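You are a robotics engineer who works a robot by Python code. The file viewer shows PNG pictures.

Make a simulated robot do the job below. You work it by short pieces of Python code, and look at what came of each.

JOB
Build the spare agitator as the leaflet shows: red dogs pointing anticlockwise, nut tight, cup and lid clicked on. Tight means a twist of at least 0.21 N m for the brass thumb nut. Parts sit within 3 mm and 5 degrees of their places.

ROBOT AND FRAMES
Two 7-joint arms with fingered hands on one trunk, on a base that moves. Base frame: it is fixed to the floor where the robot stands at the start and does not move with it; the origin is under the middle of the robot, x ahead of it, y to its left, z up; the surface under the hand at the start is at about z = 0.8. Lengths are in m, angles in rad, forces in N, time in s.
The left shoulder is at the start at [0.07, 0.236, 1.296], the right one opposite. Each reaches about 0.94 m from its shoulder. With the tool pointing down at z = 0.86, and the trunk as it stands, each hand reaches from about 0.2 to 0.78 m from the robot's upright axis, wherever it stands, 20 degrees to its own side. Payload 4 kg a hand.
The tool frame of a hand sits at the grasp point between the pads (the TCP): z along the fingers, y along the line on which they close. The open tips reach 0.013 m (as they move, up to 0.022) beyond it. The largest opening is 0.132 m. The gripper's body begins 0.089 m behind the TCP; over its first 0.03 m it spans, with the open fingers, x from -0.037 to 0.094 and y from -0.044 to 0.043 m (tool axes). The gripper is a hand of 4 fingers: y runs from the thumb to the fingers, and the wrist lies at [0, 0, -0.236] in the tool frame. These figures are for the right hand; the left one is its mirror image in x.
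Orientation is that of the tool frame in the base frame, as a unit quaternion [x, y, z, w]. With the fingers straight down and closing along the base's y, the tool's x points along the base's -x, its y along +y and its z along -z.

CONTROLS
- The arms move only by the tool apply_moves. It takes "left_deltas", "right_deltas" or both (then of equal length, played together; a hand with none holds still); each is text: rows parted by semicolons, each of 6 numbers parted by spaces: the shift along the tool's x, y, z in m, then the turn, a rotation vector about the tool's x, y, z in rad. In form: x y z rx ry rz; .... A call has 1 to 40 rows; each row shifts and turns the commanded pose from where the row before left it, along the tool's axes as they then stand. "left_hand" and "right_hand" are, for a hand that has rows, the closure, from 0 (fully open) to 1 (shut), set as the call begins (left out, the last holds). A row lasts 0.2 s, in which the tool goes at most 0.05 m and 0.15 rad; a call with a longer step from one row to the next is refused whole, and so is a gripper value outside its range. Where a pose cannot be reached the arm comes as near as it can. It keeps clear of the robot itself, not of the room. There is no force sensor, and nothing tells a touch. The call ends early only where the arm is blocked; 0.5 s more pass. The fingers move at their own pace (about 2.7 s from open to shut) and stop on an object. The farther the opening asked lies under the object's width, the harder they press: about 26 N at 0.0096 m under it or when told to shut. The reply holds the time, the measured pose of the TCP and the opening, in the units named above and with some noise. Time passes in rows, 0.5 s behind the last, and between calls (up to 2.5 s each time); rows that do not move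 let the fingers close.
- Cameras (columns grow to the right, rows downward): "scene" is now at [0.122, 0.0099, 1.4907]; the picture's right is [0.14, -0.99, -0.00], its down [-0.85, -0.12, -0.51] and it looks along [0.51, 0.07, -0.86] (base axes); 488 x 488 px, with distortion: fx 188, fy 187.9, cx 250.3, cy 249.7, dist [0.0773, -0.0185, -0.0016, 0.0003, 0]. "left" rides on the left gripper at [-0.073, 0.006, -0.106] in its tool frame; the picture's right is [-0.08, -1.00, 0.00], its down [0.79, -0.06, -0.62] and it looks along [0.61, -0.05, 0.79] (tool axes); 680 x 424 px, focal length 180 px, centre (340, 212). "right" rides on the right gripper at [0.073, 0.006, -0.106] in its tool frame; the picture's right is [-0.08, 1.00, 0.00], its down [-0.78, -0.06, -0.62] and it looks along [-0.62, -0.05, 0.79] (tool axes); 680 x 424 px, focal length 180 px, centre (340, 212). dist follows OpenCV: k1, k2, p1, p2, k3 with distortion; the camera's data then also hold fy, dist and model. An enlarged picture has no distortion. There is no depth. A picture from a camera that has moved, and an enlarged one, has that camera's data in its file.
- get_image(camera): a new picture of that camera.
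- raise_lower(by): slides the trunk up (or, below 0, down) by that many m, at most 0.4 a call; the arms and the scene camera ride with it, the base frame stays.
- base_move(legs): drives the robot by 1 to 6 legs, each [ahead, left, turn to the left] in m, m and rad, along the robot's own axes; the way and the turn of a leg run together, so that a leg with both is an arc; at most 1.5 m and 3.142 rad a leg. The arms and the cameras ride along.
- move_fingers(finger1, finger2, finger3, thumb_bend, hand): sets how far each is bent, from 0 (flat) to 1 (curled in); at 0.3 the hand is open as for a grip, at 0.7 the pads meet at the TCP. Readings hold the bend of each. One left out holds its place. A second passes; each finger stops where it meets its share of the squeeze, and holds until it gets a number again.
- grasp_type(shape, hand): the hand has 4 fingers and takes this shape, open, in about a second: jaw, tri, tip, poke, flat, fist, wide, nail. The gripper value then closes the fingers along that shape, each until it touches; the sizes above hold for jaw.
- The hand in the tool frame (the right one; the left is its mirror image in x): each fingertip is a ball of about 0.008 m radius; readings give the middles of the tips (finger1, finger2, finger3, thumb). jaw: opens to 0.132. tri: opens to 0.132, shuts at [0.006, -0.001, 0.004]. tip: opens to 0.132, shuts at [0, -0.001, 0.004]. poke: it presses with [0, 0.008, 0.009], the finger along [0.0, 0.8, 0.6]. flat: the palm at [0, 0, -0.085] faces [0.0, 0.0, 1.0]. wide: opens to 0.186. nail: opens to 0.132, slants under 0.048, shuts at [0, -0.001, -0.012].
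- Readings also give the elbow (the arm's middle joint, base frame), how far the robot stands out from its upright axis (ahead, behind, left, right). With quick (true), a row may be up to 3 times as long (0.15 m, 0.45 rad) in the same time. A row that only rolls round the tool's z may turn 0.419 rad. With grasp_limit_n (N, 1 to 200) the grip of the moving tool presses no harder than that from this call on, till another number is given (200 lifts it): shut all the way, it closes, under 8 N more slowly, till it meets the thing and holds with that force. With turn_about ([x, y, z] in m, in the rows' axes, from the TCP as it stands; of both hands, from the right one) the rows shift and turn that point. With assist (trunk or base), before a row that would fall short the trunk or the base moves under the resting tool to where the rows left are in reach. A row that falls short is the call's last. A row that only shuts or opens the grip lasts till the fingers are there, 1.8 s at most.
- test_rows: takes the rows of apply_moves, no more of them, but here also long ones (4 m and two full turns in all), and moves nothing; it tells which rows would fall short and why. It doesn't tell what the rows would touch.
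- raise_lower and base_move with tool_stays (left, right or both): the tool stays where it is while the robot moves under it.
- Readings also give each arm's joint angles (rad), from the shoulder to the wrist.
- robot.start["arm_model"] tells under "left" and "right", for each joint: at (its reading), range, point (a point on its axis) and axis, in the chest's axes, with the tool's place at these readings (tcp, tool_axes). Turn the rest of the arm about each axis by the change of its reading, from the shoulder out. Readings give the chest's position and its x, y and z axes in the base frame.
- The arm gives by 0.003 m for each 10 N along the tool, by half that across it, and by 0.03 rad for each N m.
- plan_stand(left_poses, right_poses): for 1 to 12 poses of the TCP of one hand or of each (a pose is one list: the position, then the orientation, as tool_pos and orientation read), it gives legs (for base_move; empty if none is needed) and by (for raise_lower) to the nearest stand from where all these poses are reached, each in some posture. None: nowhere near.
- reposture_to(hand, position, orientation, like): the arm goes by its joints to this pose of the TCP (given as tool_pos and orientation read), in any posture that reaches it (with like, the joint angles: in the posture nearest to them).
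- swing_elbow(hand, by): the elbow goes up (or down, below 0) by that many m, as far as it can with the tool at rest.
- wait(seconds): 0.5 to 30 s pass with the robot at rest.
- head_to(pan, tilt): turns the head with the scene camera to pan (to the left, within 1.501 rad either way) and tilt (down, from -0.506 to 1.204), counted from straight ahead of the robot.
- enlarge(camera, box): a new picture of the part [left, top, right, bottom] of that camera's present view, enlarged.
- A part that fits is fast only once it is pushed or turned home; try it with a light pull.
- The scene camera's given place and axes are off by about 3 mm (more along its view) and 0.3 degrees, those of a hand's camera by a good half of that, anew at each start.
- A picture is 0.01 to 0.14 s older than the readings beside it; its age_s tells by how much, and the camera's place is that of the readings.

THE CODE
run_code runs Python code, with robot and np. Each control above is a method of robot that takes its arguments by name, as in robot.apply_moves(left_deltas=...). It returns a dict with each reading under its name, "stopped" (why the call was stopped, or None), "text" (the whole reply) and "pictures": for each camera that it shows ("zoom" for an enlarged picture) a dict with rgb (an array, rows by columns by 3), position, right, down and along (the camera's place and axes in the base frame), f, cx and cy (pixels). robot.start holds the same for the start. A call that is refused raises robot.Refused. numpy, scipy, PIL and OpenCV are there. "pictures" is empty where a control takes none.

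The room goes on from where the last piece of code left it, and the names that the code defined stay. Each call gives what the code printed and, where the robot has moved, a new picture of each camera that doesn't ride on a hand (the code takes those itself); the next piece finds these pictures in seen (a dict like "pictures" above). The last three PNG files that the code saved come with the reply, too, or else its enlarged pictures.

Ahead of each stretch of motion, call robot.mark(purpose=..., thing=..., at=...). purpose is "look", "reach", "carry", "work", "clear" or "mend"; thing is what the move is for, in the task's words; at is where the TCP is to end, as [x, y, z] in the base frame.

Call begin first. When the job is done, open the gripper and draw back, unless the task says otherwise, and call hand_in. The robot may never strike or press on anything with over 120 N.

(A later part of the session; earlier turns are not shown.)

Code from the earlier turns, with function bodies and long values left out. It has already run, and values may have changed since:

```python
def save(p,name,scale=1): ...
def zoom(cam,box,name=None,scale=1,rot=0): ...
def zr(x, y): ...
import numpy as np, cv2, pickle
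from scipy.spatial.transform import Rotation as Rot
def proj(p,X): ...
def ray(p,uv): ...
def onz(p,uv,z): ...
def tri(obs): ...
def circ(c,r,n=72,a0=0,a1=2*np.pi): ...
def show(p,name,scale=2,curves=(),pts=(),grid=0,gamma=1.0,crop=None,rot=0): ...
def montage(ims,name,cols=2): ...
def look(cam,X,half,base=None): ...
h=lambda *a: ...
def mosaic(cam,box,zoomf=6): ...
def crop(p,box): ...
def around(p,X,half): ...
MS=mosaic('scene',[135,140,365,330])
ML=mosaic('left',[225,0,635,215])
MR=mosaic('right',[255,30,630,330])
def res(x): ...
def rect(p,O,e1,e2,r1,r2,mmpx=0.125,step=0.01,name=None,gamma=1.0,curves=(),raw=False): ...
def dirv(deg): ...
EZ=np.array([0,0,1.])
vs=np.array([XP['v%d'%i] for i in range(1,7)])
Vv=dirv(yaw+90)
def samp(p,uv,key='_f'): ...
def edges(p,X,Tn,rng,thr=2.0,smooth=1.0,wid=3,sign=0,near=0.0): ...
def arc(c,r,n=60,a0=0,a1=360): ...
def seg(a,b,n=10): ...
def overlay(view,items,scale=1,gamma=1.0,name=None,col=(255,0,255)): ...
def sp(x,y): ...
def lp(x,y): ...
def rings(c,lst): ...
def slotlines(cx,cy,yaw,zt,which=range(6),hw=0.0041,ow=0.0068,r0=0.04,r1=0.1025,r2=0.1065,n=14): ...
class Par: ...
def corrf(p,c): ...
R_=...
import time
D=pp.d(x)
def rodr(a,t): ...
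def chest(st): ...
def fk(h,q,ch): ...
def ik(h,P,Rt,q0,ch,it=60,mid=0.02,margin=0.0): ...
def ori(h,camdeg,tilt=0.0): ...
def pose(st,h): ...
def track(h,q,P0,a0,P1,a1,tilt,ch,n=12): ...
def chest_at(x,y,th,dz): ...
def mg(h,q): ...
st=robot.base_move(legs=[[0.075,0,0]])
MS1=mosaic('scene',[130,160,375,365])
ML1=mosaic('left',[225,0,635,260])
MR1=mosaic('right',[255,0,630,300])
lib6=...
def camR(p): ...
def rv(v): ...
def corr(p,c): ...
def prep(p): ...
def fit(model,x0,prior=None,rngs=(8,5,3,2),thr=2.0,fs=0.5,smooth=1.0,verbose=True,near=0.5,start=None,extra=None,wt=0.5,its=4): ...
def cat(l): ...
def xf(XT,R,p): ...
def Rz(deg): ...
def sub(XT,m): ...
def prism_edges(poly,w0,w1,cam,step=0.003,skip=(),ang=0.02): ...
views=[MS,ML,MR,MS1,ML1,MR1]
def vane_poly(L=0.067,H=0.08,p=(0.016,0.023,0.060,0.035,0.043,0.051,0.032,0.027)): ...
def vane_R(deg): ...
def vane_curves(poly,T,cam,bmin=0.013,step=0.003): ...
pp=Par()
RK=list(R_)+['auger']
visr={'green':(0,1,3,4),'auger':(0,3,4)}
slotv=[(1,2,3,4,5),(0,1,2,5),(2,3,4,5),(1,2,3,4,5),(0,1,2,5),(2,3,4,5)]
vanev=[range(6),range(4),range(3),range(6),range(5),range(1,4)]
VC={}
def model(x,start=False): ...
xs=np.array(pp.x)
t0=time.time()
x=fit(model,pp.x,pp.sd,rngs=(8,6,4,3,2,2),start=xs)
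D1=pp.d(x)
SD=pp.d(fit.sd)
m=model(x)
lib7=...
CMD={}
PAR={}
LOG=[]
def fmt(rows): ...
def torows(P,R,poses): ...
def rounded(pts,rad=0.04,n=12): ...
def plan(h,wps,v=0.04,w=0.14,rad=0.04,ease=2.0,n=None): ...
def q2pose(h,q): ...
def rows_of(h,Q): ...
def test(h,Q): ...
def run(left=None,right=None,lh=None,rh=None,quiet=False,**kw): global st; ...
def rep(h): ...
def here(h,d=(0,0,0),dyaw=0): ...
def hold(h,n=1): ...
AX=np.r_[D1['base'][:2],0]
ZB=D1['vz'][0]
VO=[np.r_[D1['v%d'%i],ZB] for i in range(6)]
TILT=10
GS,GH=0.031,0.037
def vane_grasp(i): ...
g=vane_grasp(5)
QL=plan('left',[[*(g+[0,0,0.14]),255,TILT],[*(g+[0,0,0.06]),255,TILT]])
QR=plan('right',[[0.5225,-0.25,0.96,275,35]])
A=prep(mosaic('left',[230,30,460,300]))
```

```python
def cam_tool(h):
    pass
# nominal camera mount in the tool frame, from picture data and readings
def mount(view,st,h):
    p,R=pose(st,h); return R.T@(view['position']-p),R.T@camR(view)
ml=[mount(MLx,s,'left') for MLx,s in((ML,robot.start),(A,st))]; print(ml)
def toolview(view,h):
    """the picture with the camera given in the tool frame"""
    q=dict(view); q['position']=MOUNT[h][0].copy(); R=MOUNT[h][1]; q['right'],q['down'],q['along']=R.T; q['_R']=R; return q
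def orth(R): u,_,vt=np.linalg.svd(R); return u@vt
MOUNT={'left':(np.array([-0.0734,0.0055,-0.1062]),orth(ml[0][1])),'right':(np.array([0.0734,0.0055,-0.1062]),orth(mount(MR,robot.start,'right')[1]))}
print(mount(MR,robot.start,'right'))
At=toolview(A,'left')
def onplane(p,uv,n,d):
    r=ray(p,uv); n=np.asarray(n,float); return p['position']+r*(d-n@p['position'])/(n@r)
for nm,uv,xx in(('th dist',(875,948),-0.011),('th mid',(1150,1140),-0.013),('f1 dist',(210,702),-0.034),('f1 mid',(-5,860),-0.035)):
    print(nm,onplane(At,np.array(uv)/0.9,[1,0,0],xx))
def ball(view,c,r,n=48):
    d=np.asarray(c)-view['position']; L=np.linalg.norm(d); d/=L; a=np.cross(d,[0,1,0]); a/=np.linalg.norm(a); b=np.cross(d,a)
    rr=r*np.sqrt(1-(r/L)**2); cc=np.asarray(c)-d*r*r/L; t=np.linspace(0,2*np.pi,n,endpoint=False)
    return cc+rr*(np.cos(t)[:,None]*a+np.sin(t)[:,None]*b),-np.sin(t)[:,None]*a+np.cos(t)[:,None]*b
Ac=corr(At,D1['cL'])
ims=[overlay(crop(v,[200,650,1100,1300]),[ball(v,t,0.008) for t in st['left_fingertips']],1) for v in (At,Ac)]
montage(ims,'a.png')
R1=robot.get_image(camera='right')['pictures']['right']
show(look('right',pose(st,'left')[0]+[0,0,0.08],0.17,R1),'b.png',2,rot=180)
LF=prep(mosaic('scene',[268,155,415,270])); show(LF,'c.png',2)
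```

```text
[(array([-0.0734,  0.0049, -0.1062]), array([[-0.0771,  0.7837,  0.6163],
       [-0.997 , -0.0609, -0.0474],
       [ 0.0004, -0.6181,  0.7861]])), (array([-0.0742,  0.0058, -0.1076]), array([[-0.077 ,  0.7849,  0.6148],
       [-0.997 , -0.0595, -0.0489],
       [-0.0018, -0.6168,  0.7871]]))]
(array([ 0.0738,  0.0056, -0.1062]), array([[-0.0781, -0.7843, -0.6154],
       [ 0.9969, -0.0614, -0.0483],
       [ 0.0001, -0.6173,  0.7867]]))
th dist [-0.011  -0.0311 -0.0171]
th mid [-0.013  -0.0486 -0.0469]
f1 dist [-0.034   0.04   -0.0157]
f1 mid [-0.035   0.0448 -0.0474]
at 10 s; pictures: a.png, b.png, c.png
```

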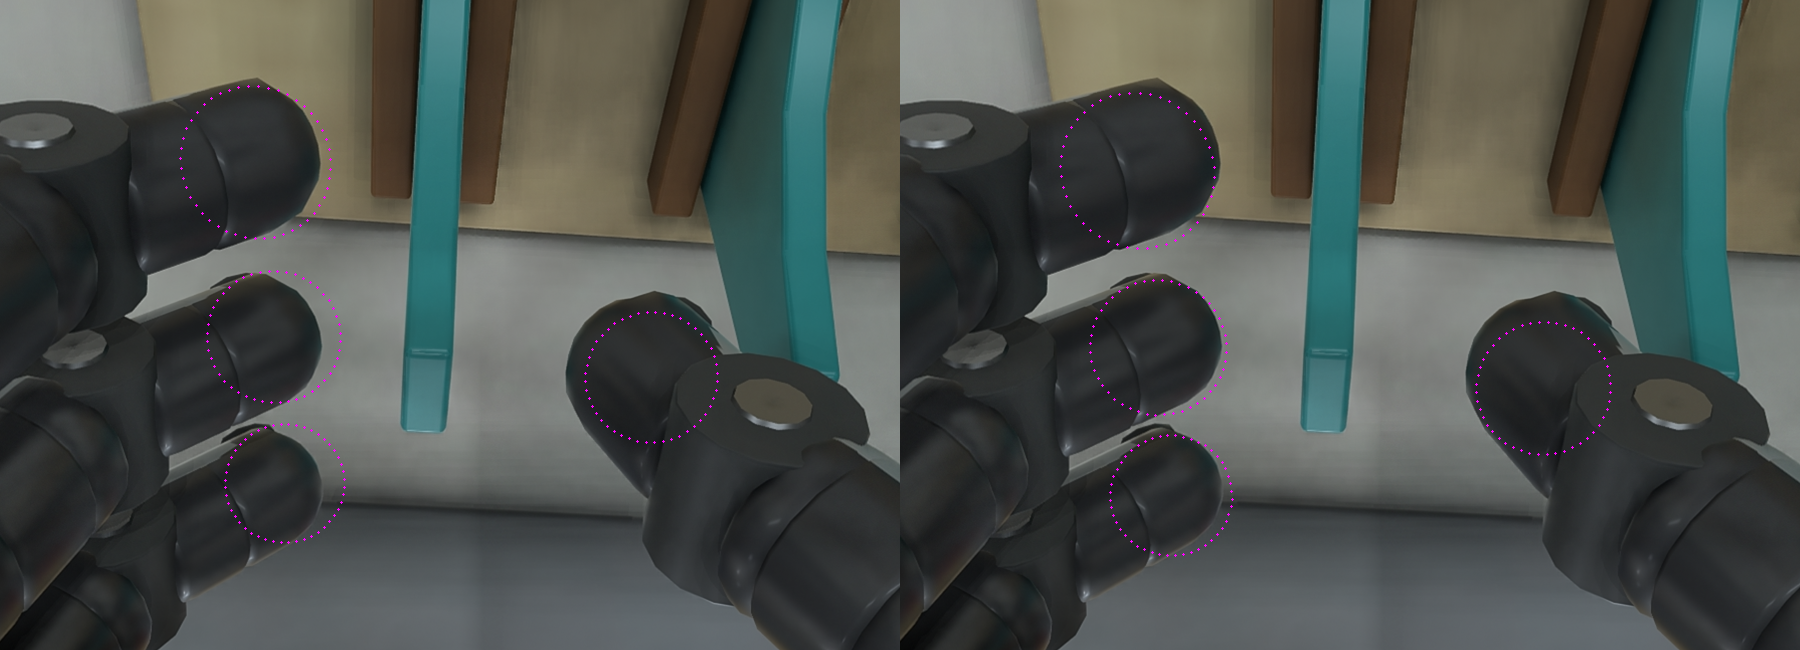

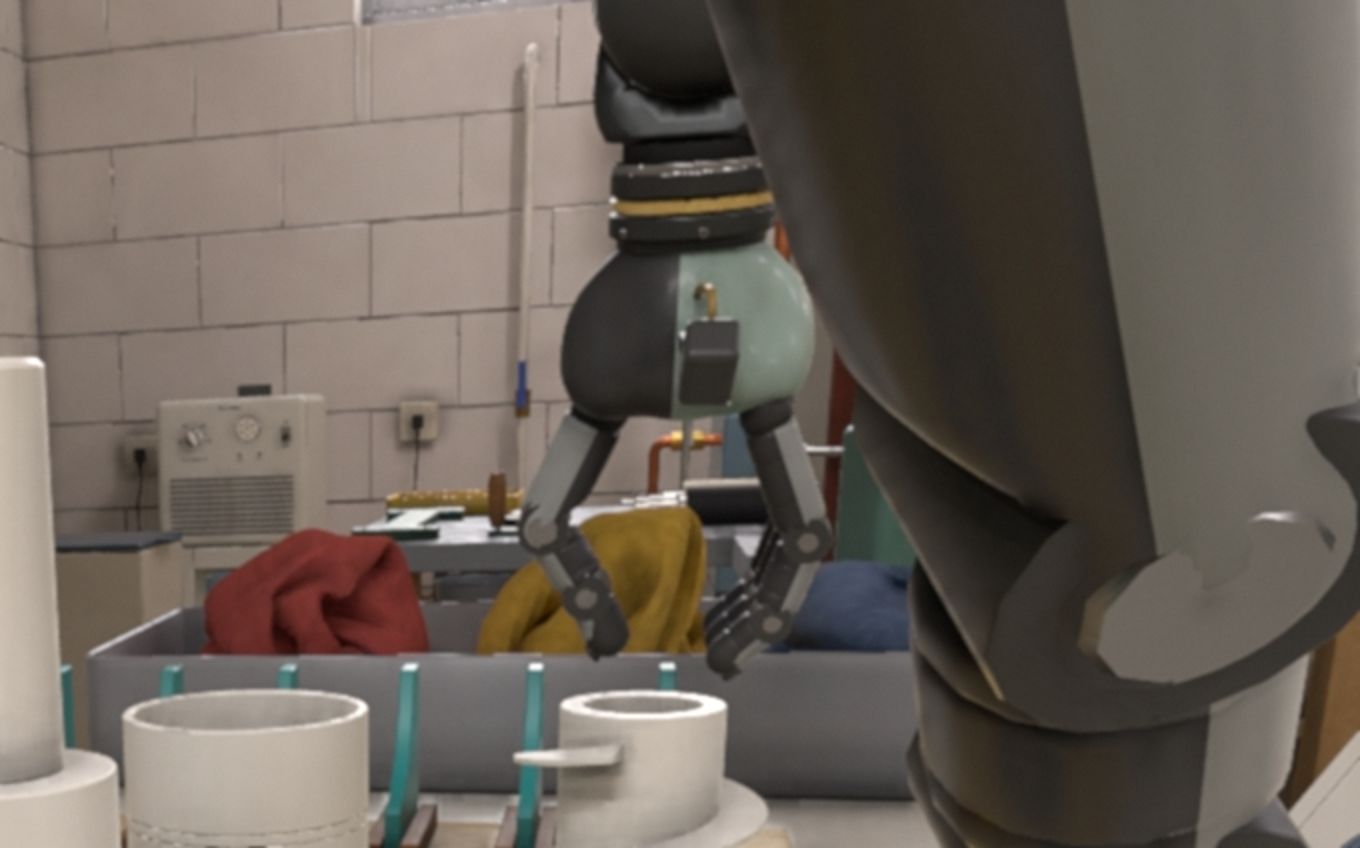

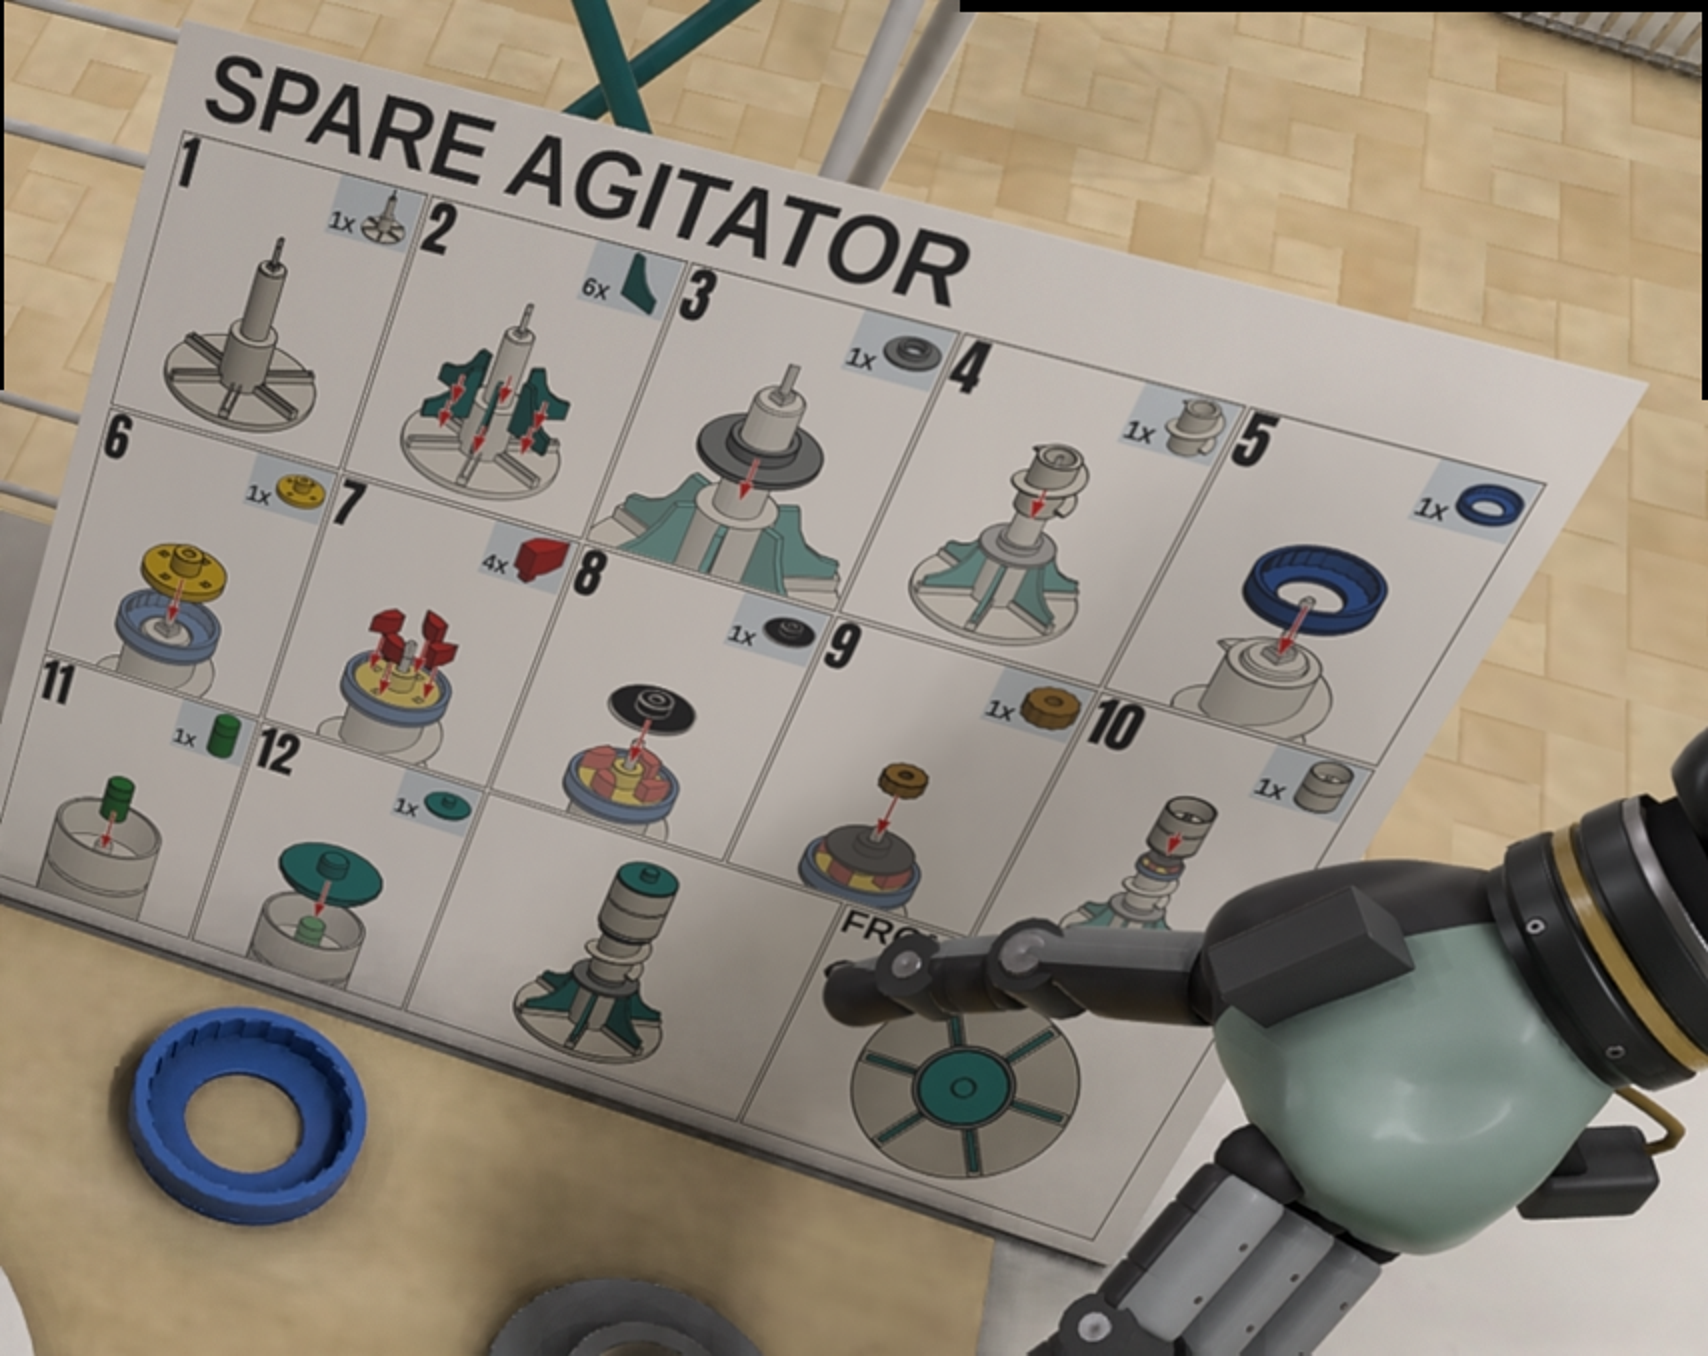

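```python
VP=vane_poly(D1['vz'][3],D1['vz'][4],D1['vp']); VT=0.0067
def vane_world(O,R,campos,bmin=0.014,step=0.003):
    XT=vane_curves(VP,VT,(campos-O)@R,step=step); return xf(sub(XT,XT[0][:,1]>bmin),R,O)
def rails(O,p,which=(-1,1)):
    R=vane_R(255); l=[]
    hi,ho,a0,a1,zt=p
    for s in which:
        l+=[seg([a0+.002,zt,s*ho],[a1-.002,zt,s*ho],16),seg([a0,zt,s*(hi+.001)],[a0,zt,s*(ho-.001)],5)]
    return xf(cat(l),R,O)
pp=Par(); pp.add('c',D1['cL'],[.0015]*3+[.002]*3); pp.add('rail',[0.0042,0.0122,-0.008,0.072,0.010],[.001,.001,.002,.002,.001]); pp.add('dv',np.zeros(6),.0003)
pp.add('aug',[0.7005,0.2575,0.028,0.8985],[.003,.003,.0005,.003])
def model(x):
    d=pp.d(x); w=corr(A,d['c'])
    l=[vane_world(VO[j]+np.r_[d['dv'][2*k:2*k+2],0],vane_R(255),A['position']) for k,j in enumerate((5,4,3))]+[rails(VO[j],d['rail']) for j in(5,4)]
    return [(w,cat(l))]
x=fit(model,pp.x,pp.sd,rngs=(20,12,8,5,3,2)); d=pp.d(x); print(d,fit.sd[:6])
m=model(x); overlay(m[0][0],[m[0][1]],1,name='a.png')
Aw=m[0][0]
# fingertips in the tool-frame view
tips=np.array([[-0.023,0.0231,0.005],[0,0.0231,0.005],[0.023,0.0231,0.005],[0,-0.0243,0.004]])
def model2(x):
    w=corr(At,x[:6]); l=[]
    for i,t in enumerate(tips):
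        XT=ball(At,t+[0,x[8] if i==3 else 0,0],x[7] if i==3 else x[6],60); dd=XT[0]-t
        keep=(dd[:,1]*(-1 if i<3 else 1)>0.003); l.append(sub(XT,keep) if True else XT)
    return [(w,cat(l))]
keepm=None
def model2(x):
    w=corr(At,x[:6]); l=[]
    for i,t in enumerate(tips):
        XT0=ball(At,t,0.008,60); keep=((XT0[0]-t)[:,1]*(-1 if i<3 else 1)>0.003)
        l.append(sub(ball(At,t+[0,x[8] if i==3 else 0,0],x[7] if i==3 else x[6],60),keep))
    return [(w,cat(l))]
x2=fit(model2,np.r_[D1['cL'],0.008,0.009,0],[.0015]*3+[.0012]*3+[.0007,.001,.0005],rngs=(20,12,8,5,3)); print(x2,fit.sd)
m=model2(x2); overlay(crop(m[0][0],[200,650,1100,1300]),[m[0][1]],1.5,name='b.png')
Rt=toolview(LF,'right'); p_,R_r=pose(st,'right'); Sv=corr(LF,D1['cS']); 
Sq=dict(Sv); Sq['position']=R_r.T@(Sv['position']-p_); Sq['_R']=R_r.T@camR(Sv)
for uv in((1208,962),(1354,886),(1366,932),(1414,968),(1267,1026)): print(uv,[onplane(Sq,np.array(uv)/2,[0,1,0],y) for y in(-0.012,0,0.012)])
```

```text
n 177 of 378 med|e| 0.19 inl 0.91
{'c': array([ 0.0019,  0.0011,  0.005 , -0.0028, -0.0016,  0.0032]), 'rail': array([ 0.0042,  0.0123, -0.0093,  0.072 ,  0.01  ]), 'dv': array([ 0.0002, -0.0002, -0.0003, -0.    , -0.0001,  0.    ]), 'aug': array([0.7005, 0.2575, 0.028 , 0.8985])} [0.0002 0.0003 0.0003 0.0015 0.0012 0.0007]
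  n 68 of 92 med|e| 0.24 inl 0.85
[ 0.0016 -0.0008  0.0046 -0.0016 -0.0009  0.0012  0.0078  0.0098  0.0003] [0.0002 0.0002 0.0003 0.0012 0.0011 0.001  0.0001 0.0004 0.0004]
(1208, 962) [array([-0.0469, -0.012 , -0.1004]), array([-0.0661,  0.    , -0.1069]), array([-0.0853,  0.012 , -0.1135])]
(1354, 886) [array([-0.0515, -0.012 , -0.1336]), array([-0.0705,  0.    , -0.1389]), array([-0.0895,  0.012 , -0.1441])]
(1366, 932) [array([-0.0322, -0.012 , -0.1273]), array([-0.052 ,  0.    , -0.1328]), array([-0.0718,  0.012 , -0.1383])]
(1414, 968) [array([-0.0099, -0.012 , -0.1274]), array([-0.0306,  0.    , -0.1328]), array([-0.0512,  0.012 , -0.1383])]
(1267, 1026) [array([-0.0108, -0.012 , -0.0957]), array([-0.0314,  0.    , -0.1024]), array([-0.052 ,  0.012 , -0.1091])]
at 10 s; pictures: a.png, b.png
```

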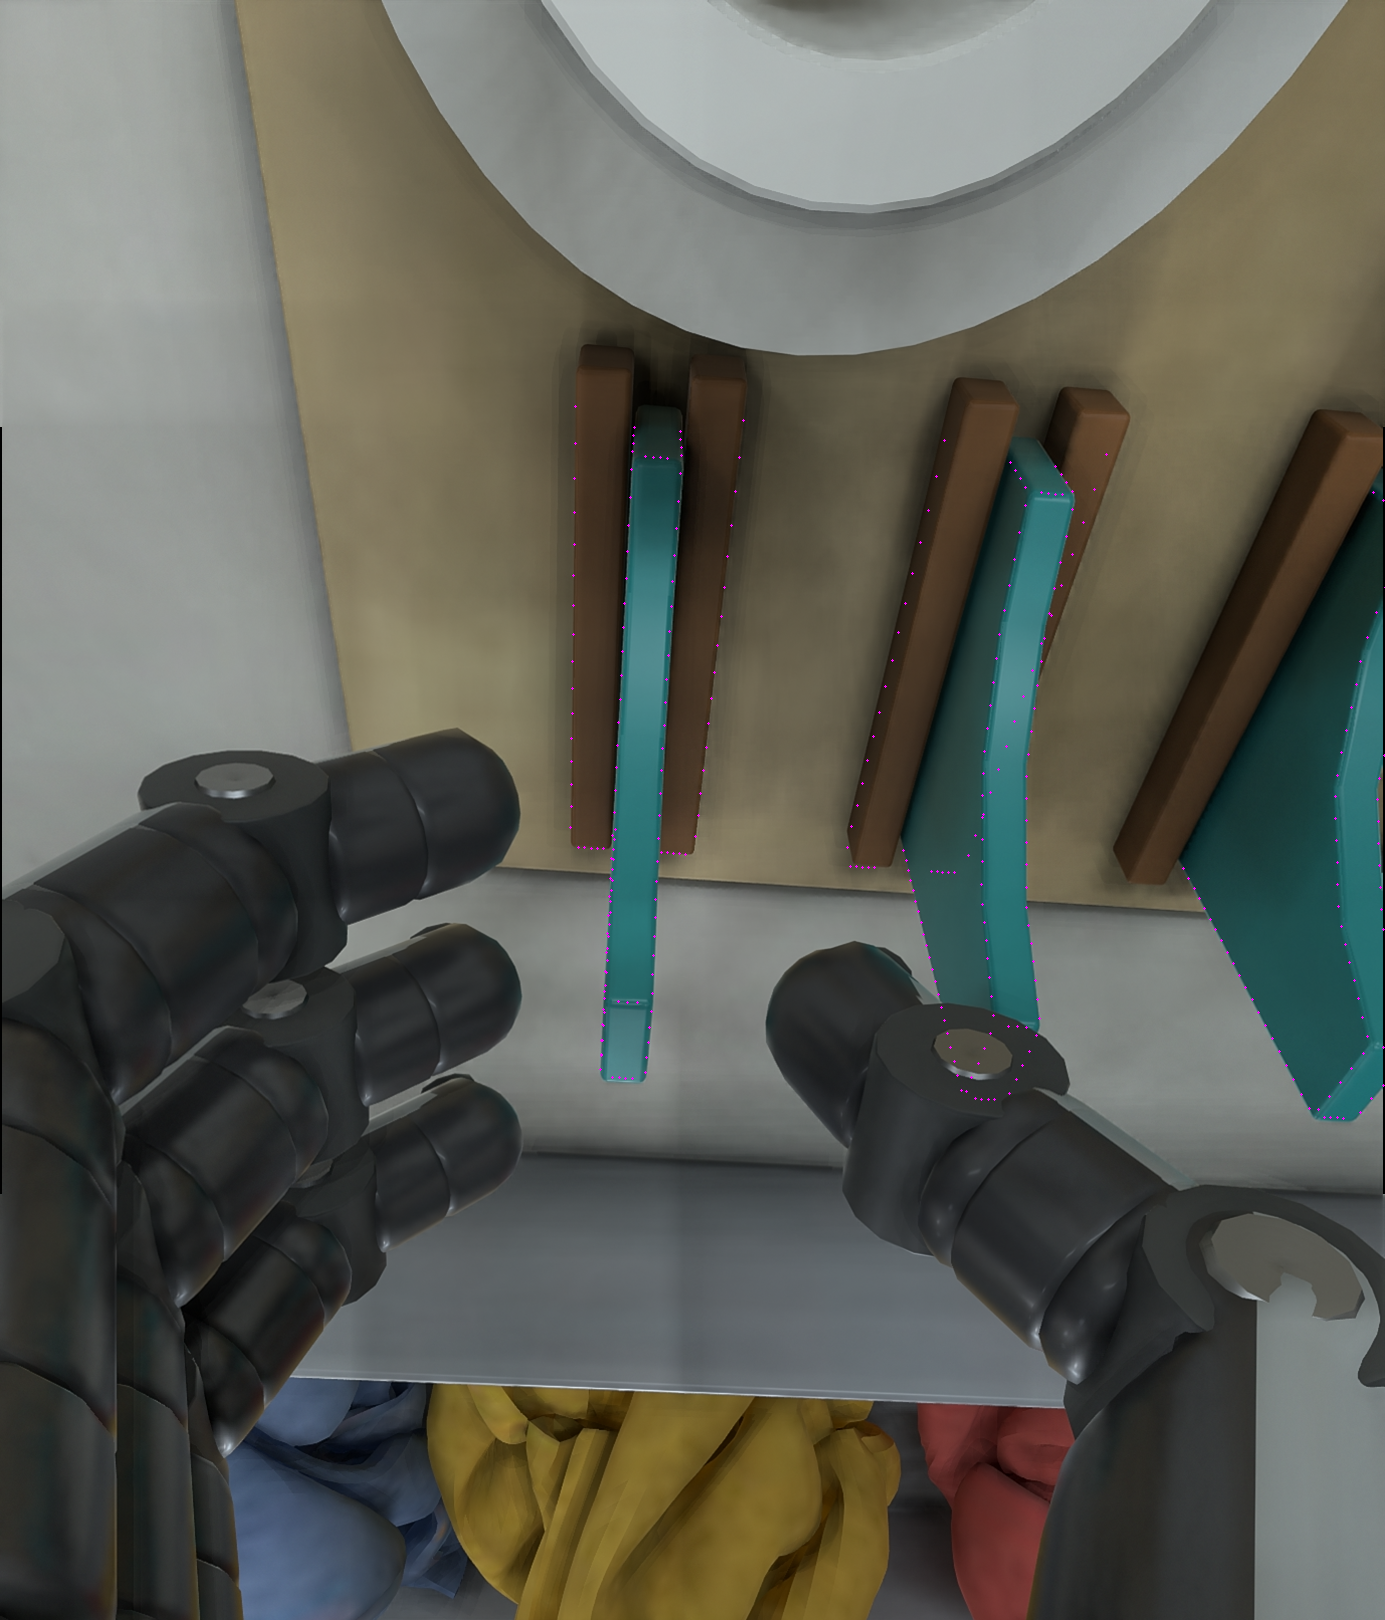

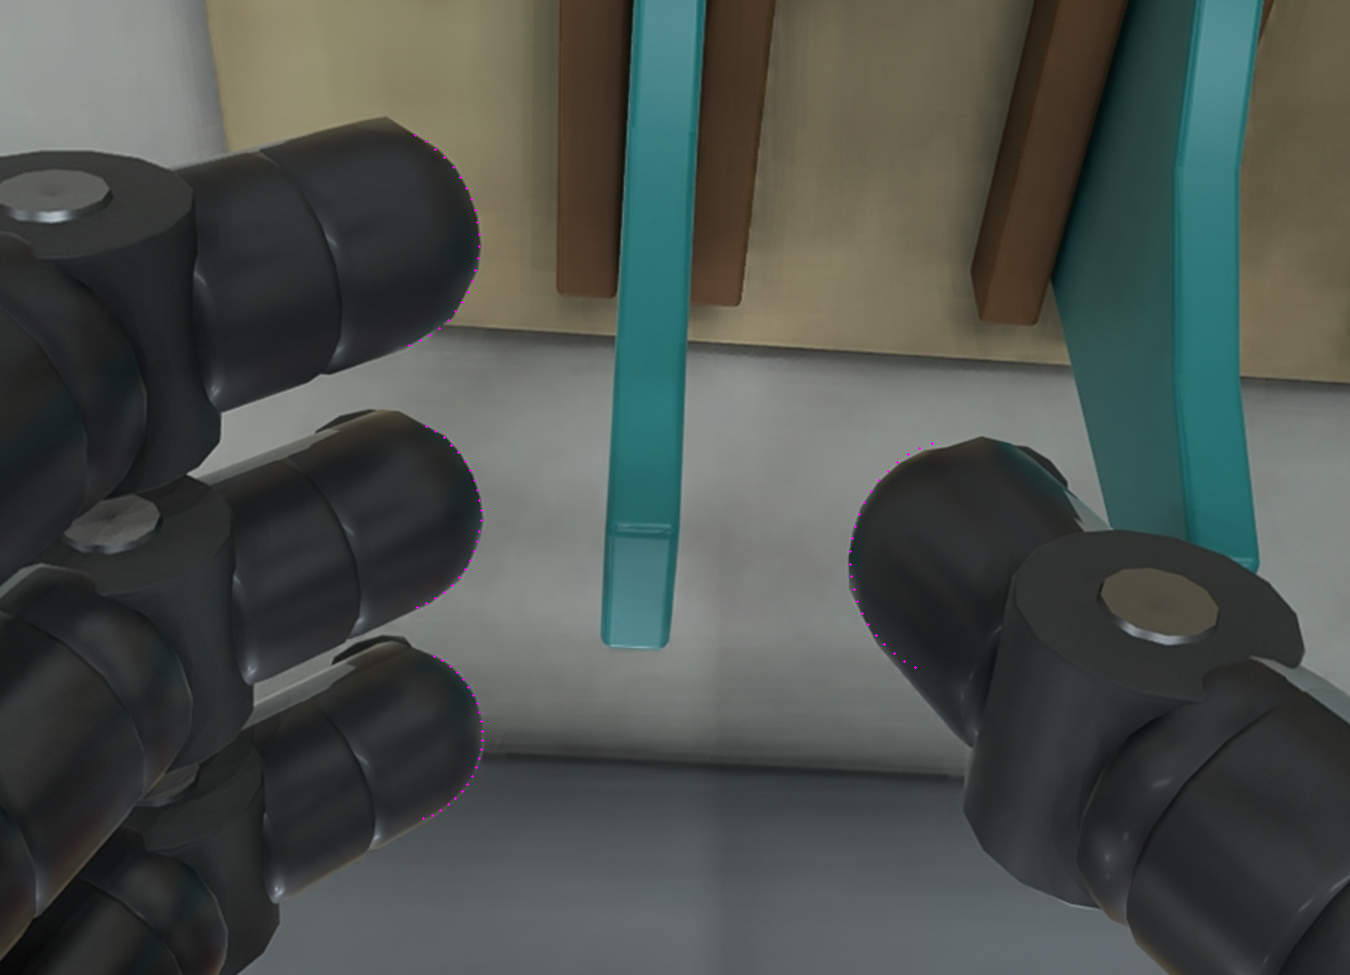

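```python
CC={'left':np.array([0.0016,-0.0007,0.0043,-0.0018,-0.0011,0.0018]),'right':D1['cR'].copy(),'scene':D1['cS'].copy()}
def tcp_from(w,h):
    m=corr(toolview(w,h),CC[h]); R=camR(w)@camR(m).T; return w['position']-R@m['position'],R
def bias(w,h,pr=True):
    p,R=tcp_from(w,h); b=np.r_[p-CMD[h][0],Rot.from_matrix(R@CMD[h][1].T).as_rotvec()]
    if pr: print('true-cmd mm',(b[:3]*1000).round(2),'mrad',(b[3:]*1000).round(1))
    return b
b=bias(Aw,'left')
g=vane_grasp(5)
tgt=np.r_[g-b[:3],255,TILT,-b[3:]*0.8]
Q=plan('left',[tgt],v=0.02); print(len(Q))
run(left=Q)
robot.mark(purpose='reach',thing='vane',at=list(g))
A2=prep(mosaic('left',[270,20,410,270]))
run(left=hold('left',1),lh=1.0,grasp_limit_n=15)
print(st['left_fingertips'],st['left_bend'])
A3=prep(mosaic('left',[270,20,410,270]))
montage([show(A2,None,1),show(A3,None,1)],'a.png')
```

```text
true-cmd mm [-1.9   0.58  3.33] mrad [ 1.6  7.2 -1. ]
6
left t 11.8 pos [0.7379 0.3514 0.8455] err mm [-2.6 -0.9  1.1] mrad [ 6.4  2.6 -4. ] grip 0.0293 q [ 1.54  0.46 -2.12  0.94 -1.13  0.13  1.86] chest z 1.2962
left t 13.5 pos [0.7386 0.3518 0.845 ] err mm [-1.9 -0.5  0.6] mrad [ 6.4  2.6 -4. ] grip 0.0032 q [ 1.54  0.46 -2.12  0.94 -1.13  0.13  1.86] chest z 1.2961
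[[-0.0226, 0.009, 0.0048], [0.0, 0.0093, 0.0043], [0.0233, 0.0091, 0.0054], [-0.0002, -0.0108, 0.0029]] [0.7, 0.7, 0.7, 0.69]
at 14 s; pictures: scene, a.png
```

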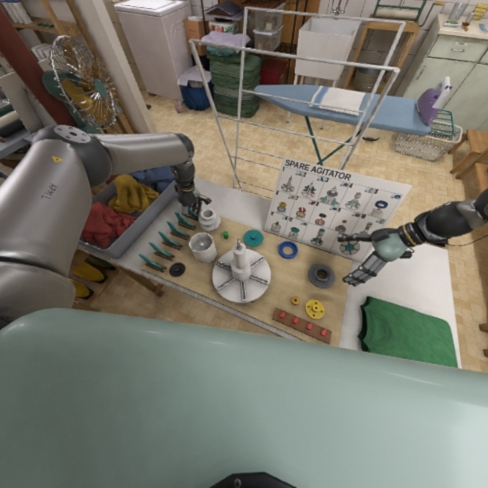

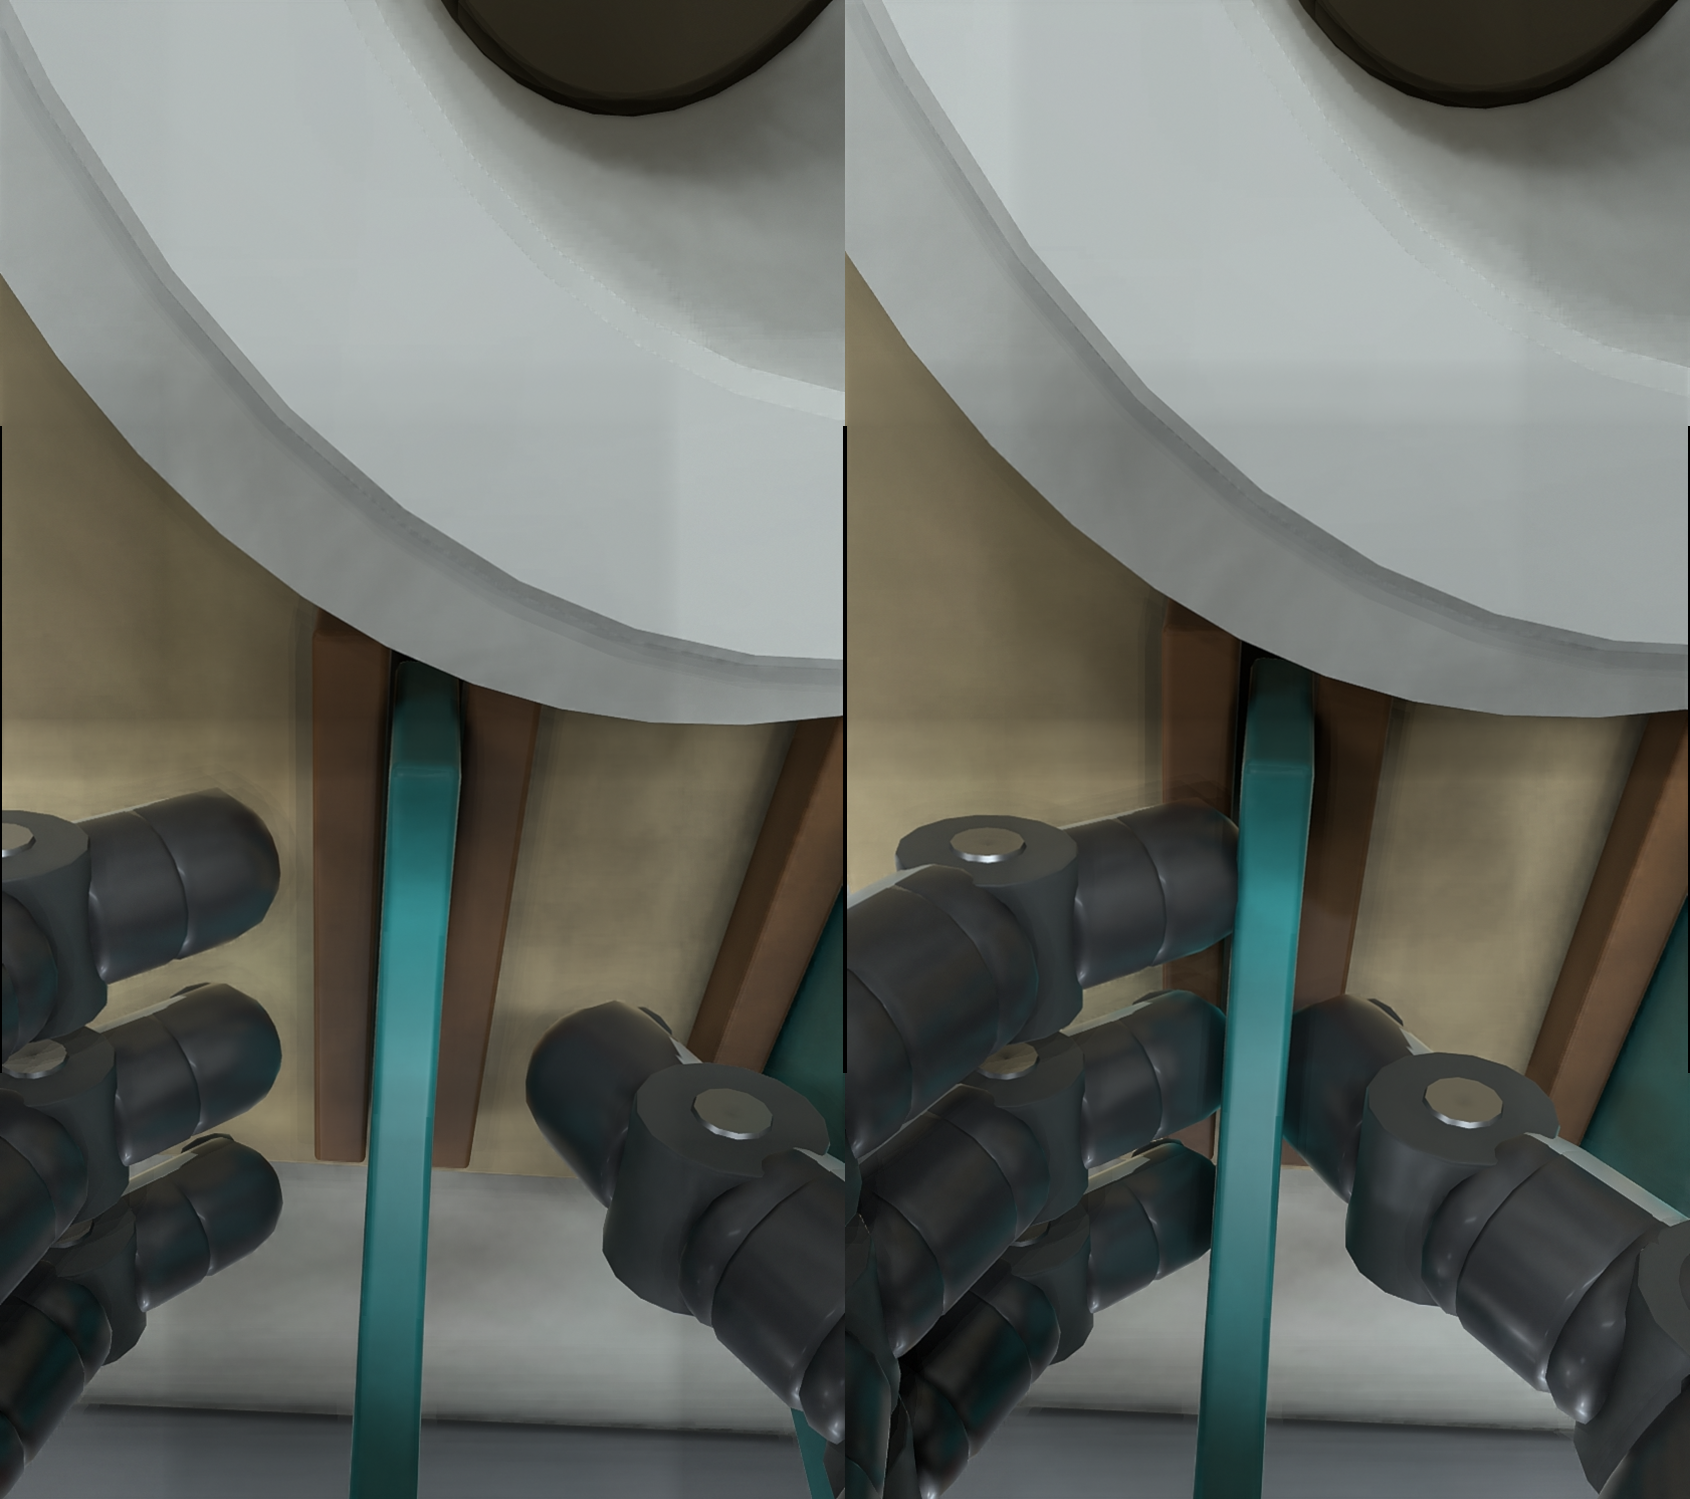

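```python
lib8=r'''
def hand_pts(h,tipy=0.009,others=None):
    """spheres (centre, radius) in the tool frame"""
    C=[];Rr=[]
    def chain(x,ty,sg,rs):
        k=(ty-0.023)/(0.074-0.023)
        if sg>0: J=[(0.030,-0.090),(0.045+0.014*k,-0.047-0.002*k),(0.040+0.032*k,-0.016-0.003*k),(ty,0.005 if ty<0.08 else 0.005-(ty-0.08)*0.7)]
        else: J=[(0.032,-0.090),(0.049+0.012*k,-0.047-0.002*k),(0.031+0.036*k,-0.017-0.003*k),(ty+0.001,0.004)]
        for (a,b),(c,d),r0,r1 in zip(J[:-1],J[1:],rs[:-1],rs[1:]):
            for t in np.linspace(0,1,5): C.append([x,sg*(a+(c-a)*t),b+(d-b)*t]); Rr.append(r0+(r1-r0)*t)
    for x in(-0.023,0,0.023): chain(x,tipy if (x==0 or others is None) else others,1,[0.012,0.0115,0.0095,0.008])
    chain(0,tipy,-1,[0.014,0.013,0.011,0.0095])
    for x in(-0.026,0,0.026):
        for y in(-0.03,-0.015,0,0.015,0.03):
            for z in(-0.099,-0.115,-0.135): C.append([x,y,z]);Rr.append(0.014)
    for x in(0.045,0.06,0.075,0.084):
        for z in(-0.099,-0.118): C.append([x,0.006,z]);Rr.append(0.012)
    for z in(-0.108,-0.12,-0.132): C.append([-0.041,0,z]);Rr.append(0.011)
    for z,r in((-0.16,0.036),(-0.19,0.036),(-0.23,0.046),(-0.27,0.05),(-0.3,0.05)): C.append([0,0,z]);Rr.append(r)
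    C=np.array(C)
    if h=='left': C[:,0]*=-1
    return C,np.array(Rr)
def sd_cyl(X,c,r,z0,z1):
    dr=np.linalg.norm(X[:,:2]-np.asarray(c)[:2],axis=1)-r; dz=np.maximum(z0-X[:,2],X[:,2]-z1)
    return np.minimum(np.maximum(dr,dz),0)+np.hypot(np.maximum(dr,0),np.maximum(dz,0))
def sd_poly(P2,poly):
    d=np.full(len(P2),9.); ins=np.zeros(len(P2),bool)
    for a,b in zip(poly,np.roll(poly,-1,0)):
        e=b-a; t=((P2-a)@e/(e@e)).clip(0,1); d=np.minimum(d,np.linalg.norm(P2-a-t[:,None]*e,axis=1))
        if a[1]!=b[1]: ins^=((a[1]>P2[:,1])!=(b[1]>P2[:,1]))&(P2[:,0]<a[0]+(P2[:,1]-a[1])*e[0]/e[1])
    return np.where(ins,-d,d)
def sd_vane(X,O,deg):
    L=(X-O)@vane_R(deg); a=sd_poly(L[:,:2],VP); b=abs(L[:,2])-VT/2
    return np.minimum(np.maximum(a,b),0)+np.hypot(np.maximum(a,0),np.maximum(b,0))
OBS={}
def clearance(h,Q,tipy=0.009,others=None,held=None,skip=(),top=4):
    C,Rr=hand_pts(h,tipy,others); nh=len(C)
    if held is not None: C=np.vstack([C,held]); Rr=np.r_[Rr,np.zeros(len(held))]
    Q=np.array([np.r_[q,np.zeros(8-len(q))] for q in Q]); Qd=np.vstack([Q,(Q[1:]+Q[:-1])/2]); idx=np.r_[np.arange(len(Q)),np.arange(len(Q)-1)+.5]
    X=np.concatenate([q2pose(h,q)[0]+C@q2pose(h,q)[1].T for q in Qd]); RR=np.tile(Rr,len(Qd)); res=[]
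    for k,f in OBS.items():
        if k in skip: continue
        d=f(X)-RR; i=d.argmin(); res.append((round(d[i]*1000,1),k,'row%g'%idx[i//len(C)],'held' if i%len(C)>=nh else str((C[i%len(C)]*1000).round().astype(int).tolist())))
    res.sort(); print('  clear:',res[:top]); return res[0][0]
def polar(r,deg,z): return AX+dirv(deg)*r+EZ*z
'''
open('lib8.py','w').write(lib8); exec(lib8)
ZS=D1['disc'][0]; ZR=D1['base'][3]; print(ZS,ZR)
cy=lambda *a:(lambda X:sd_cyl(X,*a))
OBS.update(board=lambda X:X[:,2]-ZB-0.001,disc=cy(AX,0.11,0.8,ZS),hub=cy(AX,0.034,0.8,0.9152),shaft=cy(AX,0.02,0.8,1.0213),square=cy(AX,0.01,0.8,1.028),stud=cy(AX,0.004,0.8,1.0675),
 cup=cy(D1['cup'],0.044,0.8,0.902),auger=cy([0.7005,0.2575],0.028,0.8,0.9),flight=cy([0.7005,0.2575],0.046,0.8,0.89),green=cy(D1['green'],0.011,0.8,0.846),lid=cy(D1['lid'],0.044,0.8,0.835),
 blue=cy(D1['blue'],0.04,0.8,0.83),nut=cy(D1['nut'],0.015,0.8,0.828),cam=cy(D1['cam'],0.033,0.8,0.822),camhub=cy(D1['cam'],0.012,0.8,0.836),black=cy(D1['black'],0.031,0.8,0.825),grey=cy(D1['grey'],0.05,0.8,0.82),greyboss=cy(D1['grey'],0.028,0.8,0.8315))
for i in range(5): OBS['rack%d'%i]=(lambda O:(lambda X:sd_vane(X,O,255)))(VO[i])
Rg=ori('left',255,TILT); 
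VH_nom=(Rg.T@(VO[5]-vane_grasp(5)),Rg.T@vane_R(255))   # vane in the tool frame
vpts=np.array([[a+(c-a)*t,b+(d-b)*t,w] for (a,b),(c,d) in zip(VP,np.roll(VP,-1,0)) for t in np.linspace(0,1,4) for w in(-VT/2,VT/2)])
vheld=vpts@VH_nom[1].T+VH_nom[0]
RV0=0.0350  # radius of the vane's tall edge in place
def slot_tcp(deg,dz=0,dr=0): return polar(RV0+GS+dr,deg,ZS+GH+dz)
p0=PAR['left'][:3]; ex=PAR['left'][5:]
wps=[[*(p0+[0,0,0.025]),255,TILT,*ex],[*(p0+[-0.005,0,0.14]),250,TILT],[*polar(0.17,95,0.985),200,TILT],[*polar(0.125,155,0.985),195,TILT],[*slot_tcp(195,0.095,0.015),195,TILT],[*slot_tcp(195,0.019,0.003),195,TILT]]
Q=plan('left',wps,v=0.035,rad=0.05); print(len(Q))
clearance('left',Q,held=vheld,skip=('board',),top=6); print(test('left',Q))
```

```text
0.8366963025020968 0.8494937774883528
22
  clear: [(np.float64(4.1), 'hub', 'row21', 'held'), (np.float64(12.8), 'rack4', 'row0', '[0, -40, -39]'), (np.float64(16.4), 'shaft', 'row21', '[41, 0, -108]'), (np.float64(19.0), 'disc', 'row21', 'held'), (np.float64(20.0), 'flight', 'row2.5', 'held'), (np.float64(24.0), 'auger', 'row0', '[-84, 6, -99]')]
left hand would fall short: row 14, 15, 16, 17 (row 14: joint 4, 5 at its end (1 is at the shoulder); short by 0.018 m and 0.017 rad; another posture of the arm reaches the last pose; with assist the robot looks for a place from which the rows are in reach)
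left fingertips at the last pose, as now bent (base frame): [[0.393, 0.049, 0.885], [0.414, 0.055, 0.889], [0.436, 0.061, 0.893], [0.409, 0.074, 0.891]]
at 14 s; pictures: scene
```

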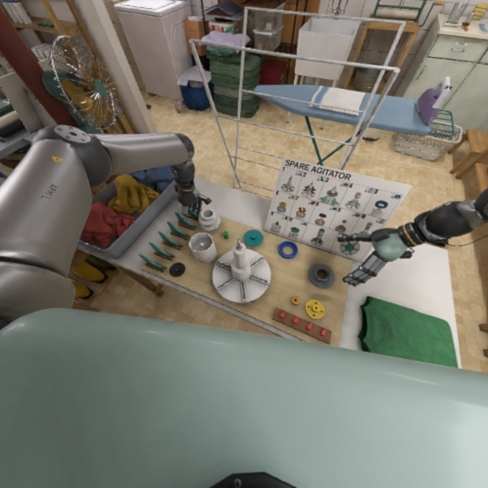

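```python
wps=[[*(p0+[0,0,0.025]),255,TILT,*ex],[*(p0+[-0.005,0,0.13]),250,TILT],[*polar(0.13,85,0.97),195,TILT],[*polar(0.095,145,0.96),195,TILT],[*slot_tcp(195,0.06,0.012),195,TILT],[*slot_tcp(195,0.019,0.003),195,TILT]]
Q=plan('left',wps,v=0.035,rad=0.04); print(len(Q))
clearance('left',Q,held=vheld,skip=('board',),top=6); print(test('left',Q))
```

```text
20
  clear: [(np.float64(4.1), 'hub', 'row19', 'held'), (np.float64(12.8), 'rack4', 'row0', '[0, -40, -39]'), (np.float64(13.7), 'shaft', 'row14.5', '[23, 41, -46]'), (np.float64(19.0), 'disc', 'row19', 'held'), (np.float64(19.6), 'flight', 'row2.5', 'held'), (np.float64(23.7), 'square', 'row14.5', '[23, 41, -46]')]
left hand would fall short: row 16 (row 16: joint 4, 5 at its end (1 is at the shoulder); short by 0.012 m and 0.0 rad; another posture of the arm reaches the last pose; with assist the robot looks for a place from which the rows are in reach)
left fingertips at the last pose, as now bent (base frame): [[0.392, 0.049, 0.885], [0.414, 0.055, 0.889], [0.436, 0.061, 0.893], [0.409, 0.074, 0.891]]
at 14 s; pictures: scene
```

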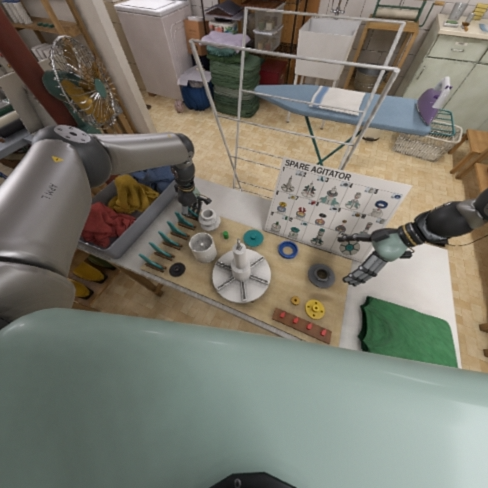

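```python
def qtrack(h,Q):
    q=np.array(st[h+'_joint angles']); out=[]
    for a in Q:
        q,ep,er,pts=ik(h,*q2pose(h,a),q,chest(st),it=20,mid=0.05); out.append(np.r_[q,ep])
    return np.array(out)
print(qtrack('left',Q)[12:].round(2))
for zz,tl,v in((0.92,10,0.035),(0.92,4,0.035),(0.95,4,0.025),(0.92,4,0.025)):
    wps=[[*(p0+[0,0,0.025]),255,TILT,*ex],[*(p0+[-0.005,0,0.13]),250,TILT],[*polar(0.13,85,0.965),195,tl],[*polar(0.095,145,zz),195,tl],[*slot_tcp(195,0.035,0.012),195,(tl+TILT)/2],[*slot_tcp(195,0.019,0.003),195,TILT]]
    Q=plan('left',wps,v=v,rad=0.04); print(zz,tl,len(Q))
    clearance('left',Q,held=vheld,skip=('board',),top=4); print(test('left',Q).split('\n')[0])
```

```text
[[ 1.9   0.75 -2.03  2.38 -1.29 -0.17  1.85  0.  ]
 [ 1.9   0.66 -2.03  2.45 -1.28 -0.19  1.99  0.  ]
 [ 1.9   0.55 -2.04  2.51 -1.27 -0.21  2.16  0.  ]
 [ 1.7   0.47 -1.84  2.51 -1.47 -0.23  2.3   0.  ]
 [ 1.77  0.31 -1.94  2.46 -1.35 -0.23  2.38  0.  ]
 [ 1.77  0.2  -2.    2.37 -1.28 -0.26  2.39  0.  ]
 [ 1.73  0.16 -2.06  2.31 -1.24 -0.31  2.36  0.  ]
 [ 1.72  0.16 -2.08  2.29 -1.22 -0.33  2.34  0.  ]]
0.92 10 20
  clear: [(np.float64(4.1), 'hub', 'row19', 'held'), (np.float64(12.7), 'rack4', 'row0', '[0, -40, -39]'), (np.float64(14.7), 'shaft', 'row15.5', '[23, 41, -46]'), (np.float64(19.0), 'disc', 'row19', 'held')]
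every row is in reach
0.92 4 20
  clear: [(np.float64(4.1), 'hub', 'row19', 'held'), (np.float64(10.9), 'shaft', 'row15.5', '[23, 41, -46]'), (np.float64(12.7), 'rack4', 'row0', '[0, -40, -39]'), (np.float64(19.0), 'disc', 'row19', 'held')]
every row is in reach
0.95 4 27
  clear: [(np.float64(4.1), 'hub', 'row26', 'held'), (np.float64(11.9), 'shaft', 'row20.5', '[23, 41, -46]'), (np.float64(12.1), 'rack4', 'row0', '[0, -40, -39]'), (np.float64(19.0), 'disc', 'row26', 'held')]
every row is in reach
0.92 4 27
  clear: [(np.float64(4.1), 'hub', 'row26', 'held'), (np.float64(11.6), 'shaft', 'row21.5', '[23, 41, -46]'), (np.float64(12.1), 'rack4', 'row0', '[0, -40, -39]'), (np.float64(19.0), 'disc', 'row26', 'held')]
every row is in reach
at 14 s; pictures: scene
```

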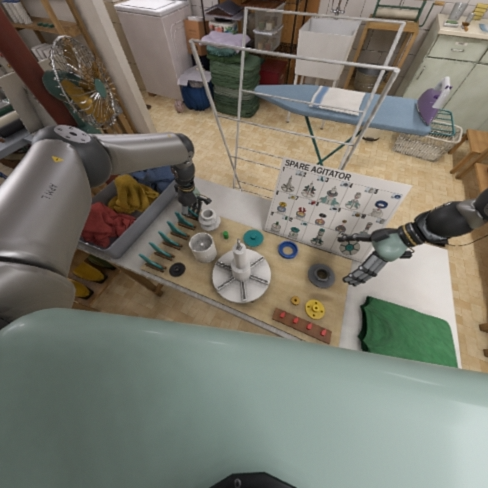

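```python
wps=[[*(p0+[0,0,0.03]),255,TILT,*ex],[*(p0+[-0.005,0,0.13]),250,TILT],[*polar(0.135,85,0.965),195,TILT],[*polar(0.10,145,0.92),195,TILT],[*slot_tcp(195,0.035,0.014),195,TILT],[*slot_tcp(195,0.019,0.003),195,TILT]]
Q=plan('left',wps,v=0.03,rad=0.04,ease=3); print(len(Q))
clearance('left',Q,held=vheld,skip=('board',)); tx=test('left',Q); print(tx)
assert 'every row' in tx
robot.mark(purpose='carry',thing='vane to the near slot',at=list(slot_tcp(195)))
run(left=Q)
A=prep(mosaic('left',[200,40,490,340])); show(A,'a.png',0.9,grid=100)
R1=robot.get_image(camera='right')['pictures']['right']
Rz_=look('right',polar(0.06,195,0.89),0.075,R1); show(Rz_,'b.png',2,rot=180)
```

```text
24
  clear: [(np.float64(4.1), 'hub', 'row23', 'held'), (np.float64(11.8), 'rack4', 'row0', '[0, -40, -39]'), (np.float64(16.4), 'shaft', 'row23', '[41, 0, -108]'), (np.float64(19.0), 'disc', 'row23', 'held')]
every row is in reach
left fingertips at the last pose, as now bent (base frame): [[0.392, 0.049, 0.885], [0.414, 0.055, 0.889], [0.436, 0.061, 0.893], [0.409, 0.074, 0.891]]
left t 18.7 pos [0.4095 0.063  0.8939] err mm [-3.9 -1.5  1.2] mrad [-0.1  8.9  2. ] grip 0.003 q [ 1.71  0.16 -2.08  2.3  -1.23 -0.32  2.35] chest z 1.2984
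at 19 s; pictures: scene, a.png, b.png
```

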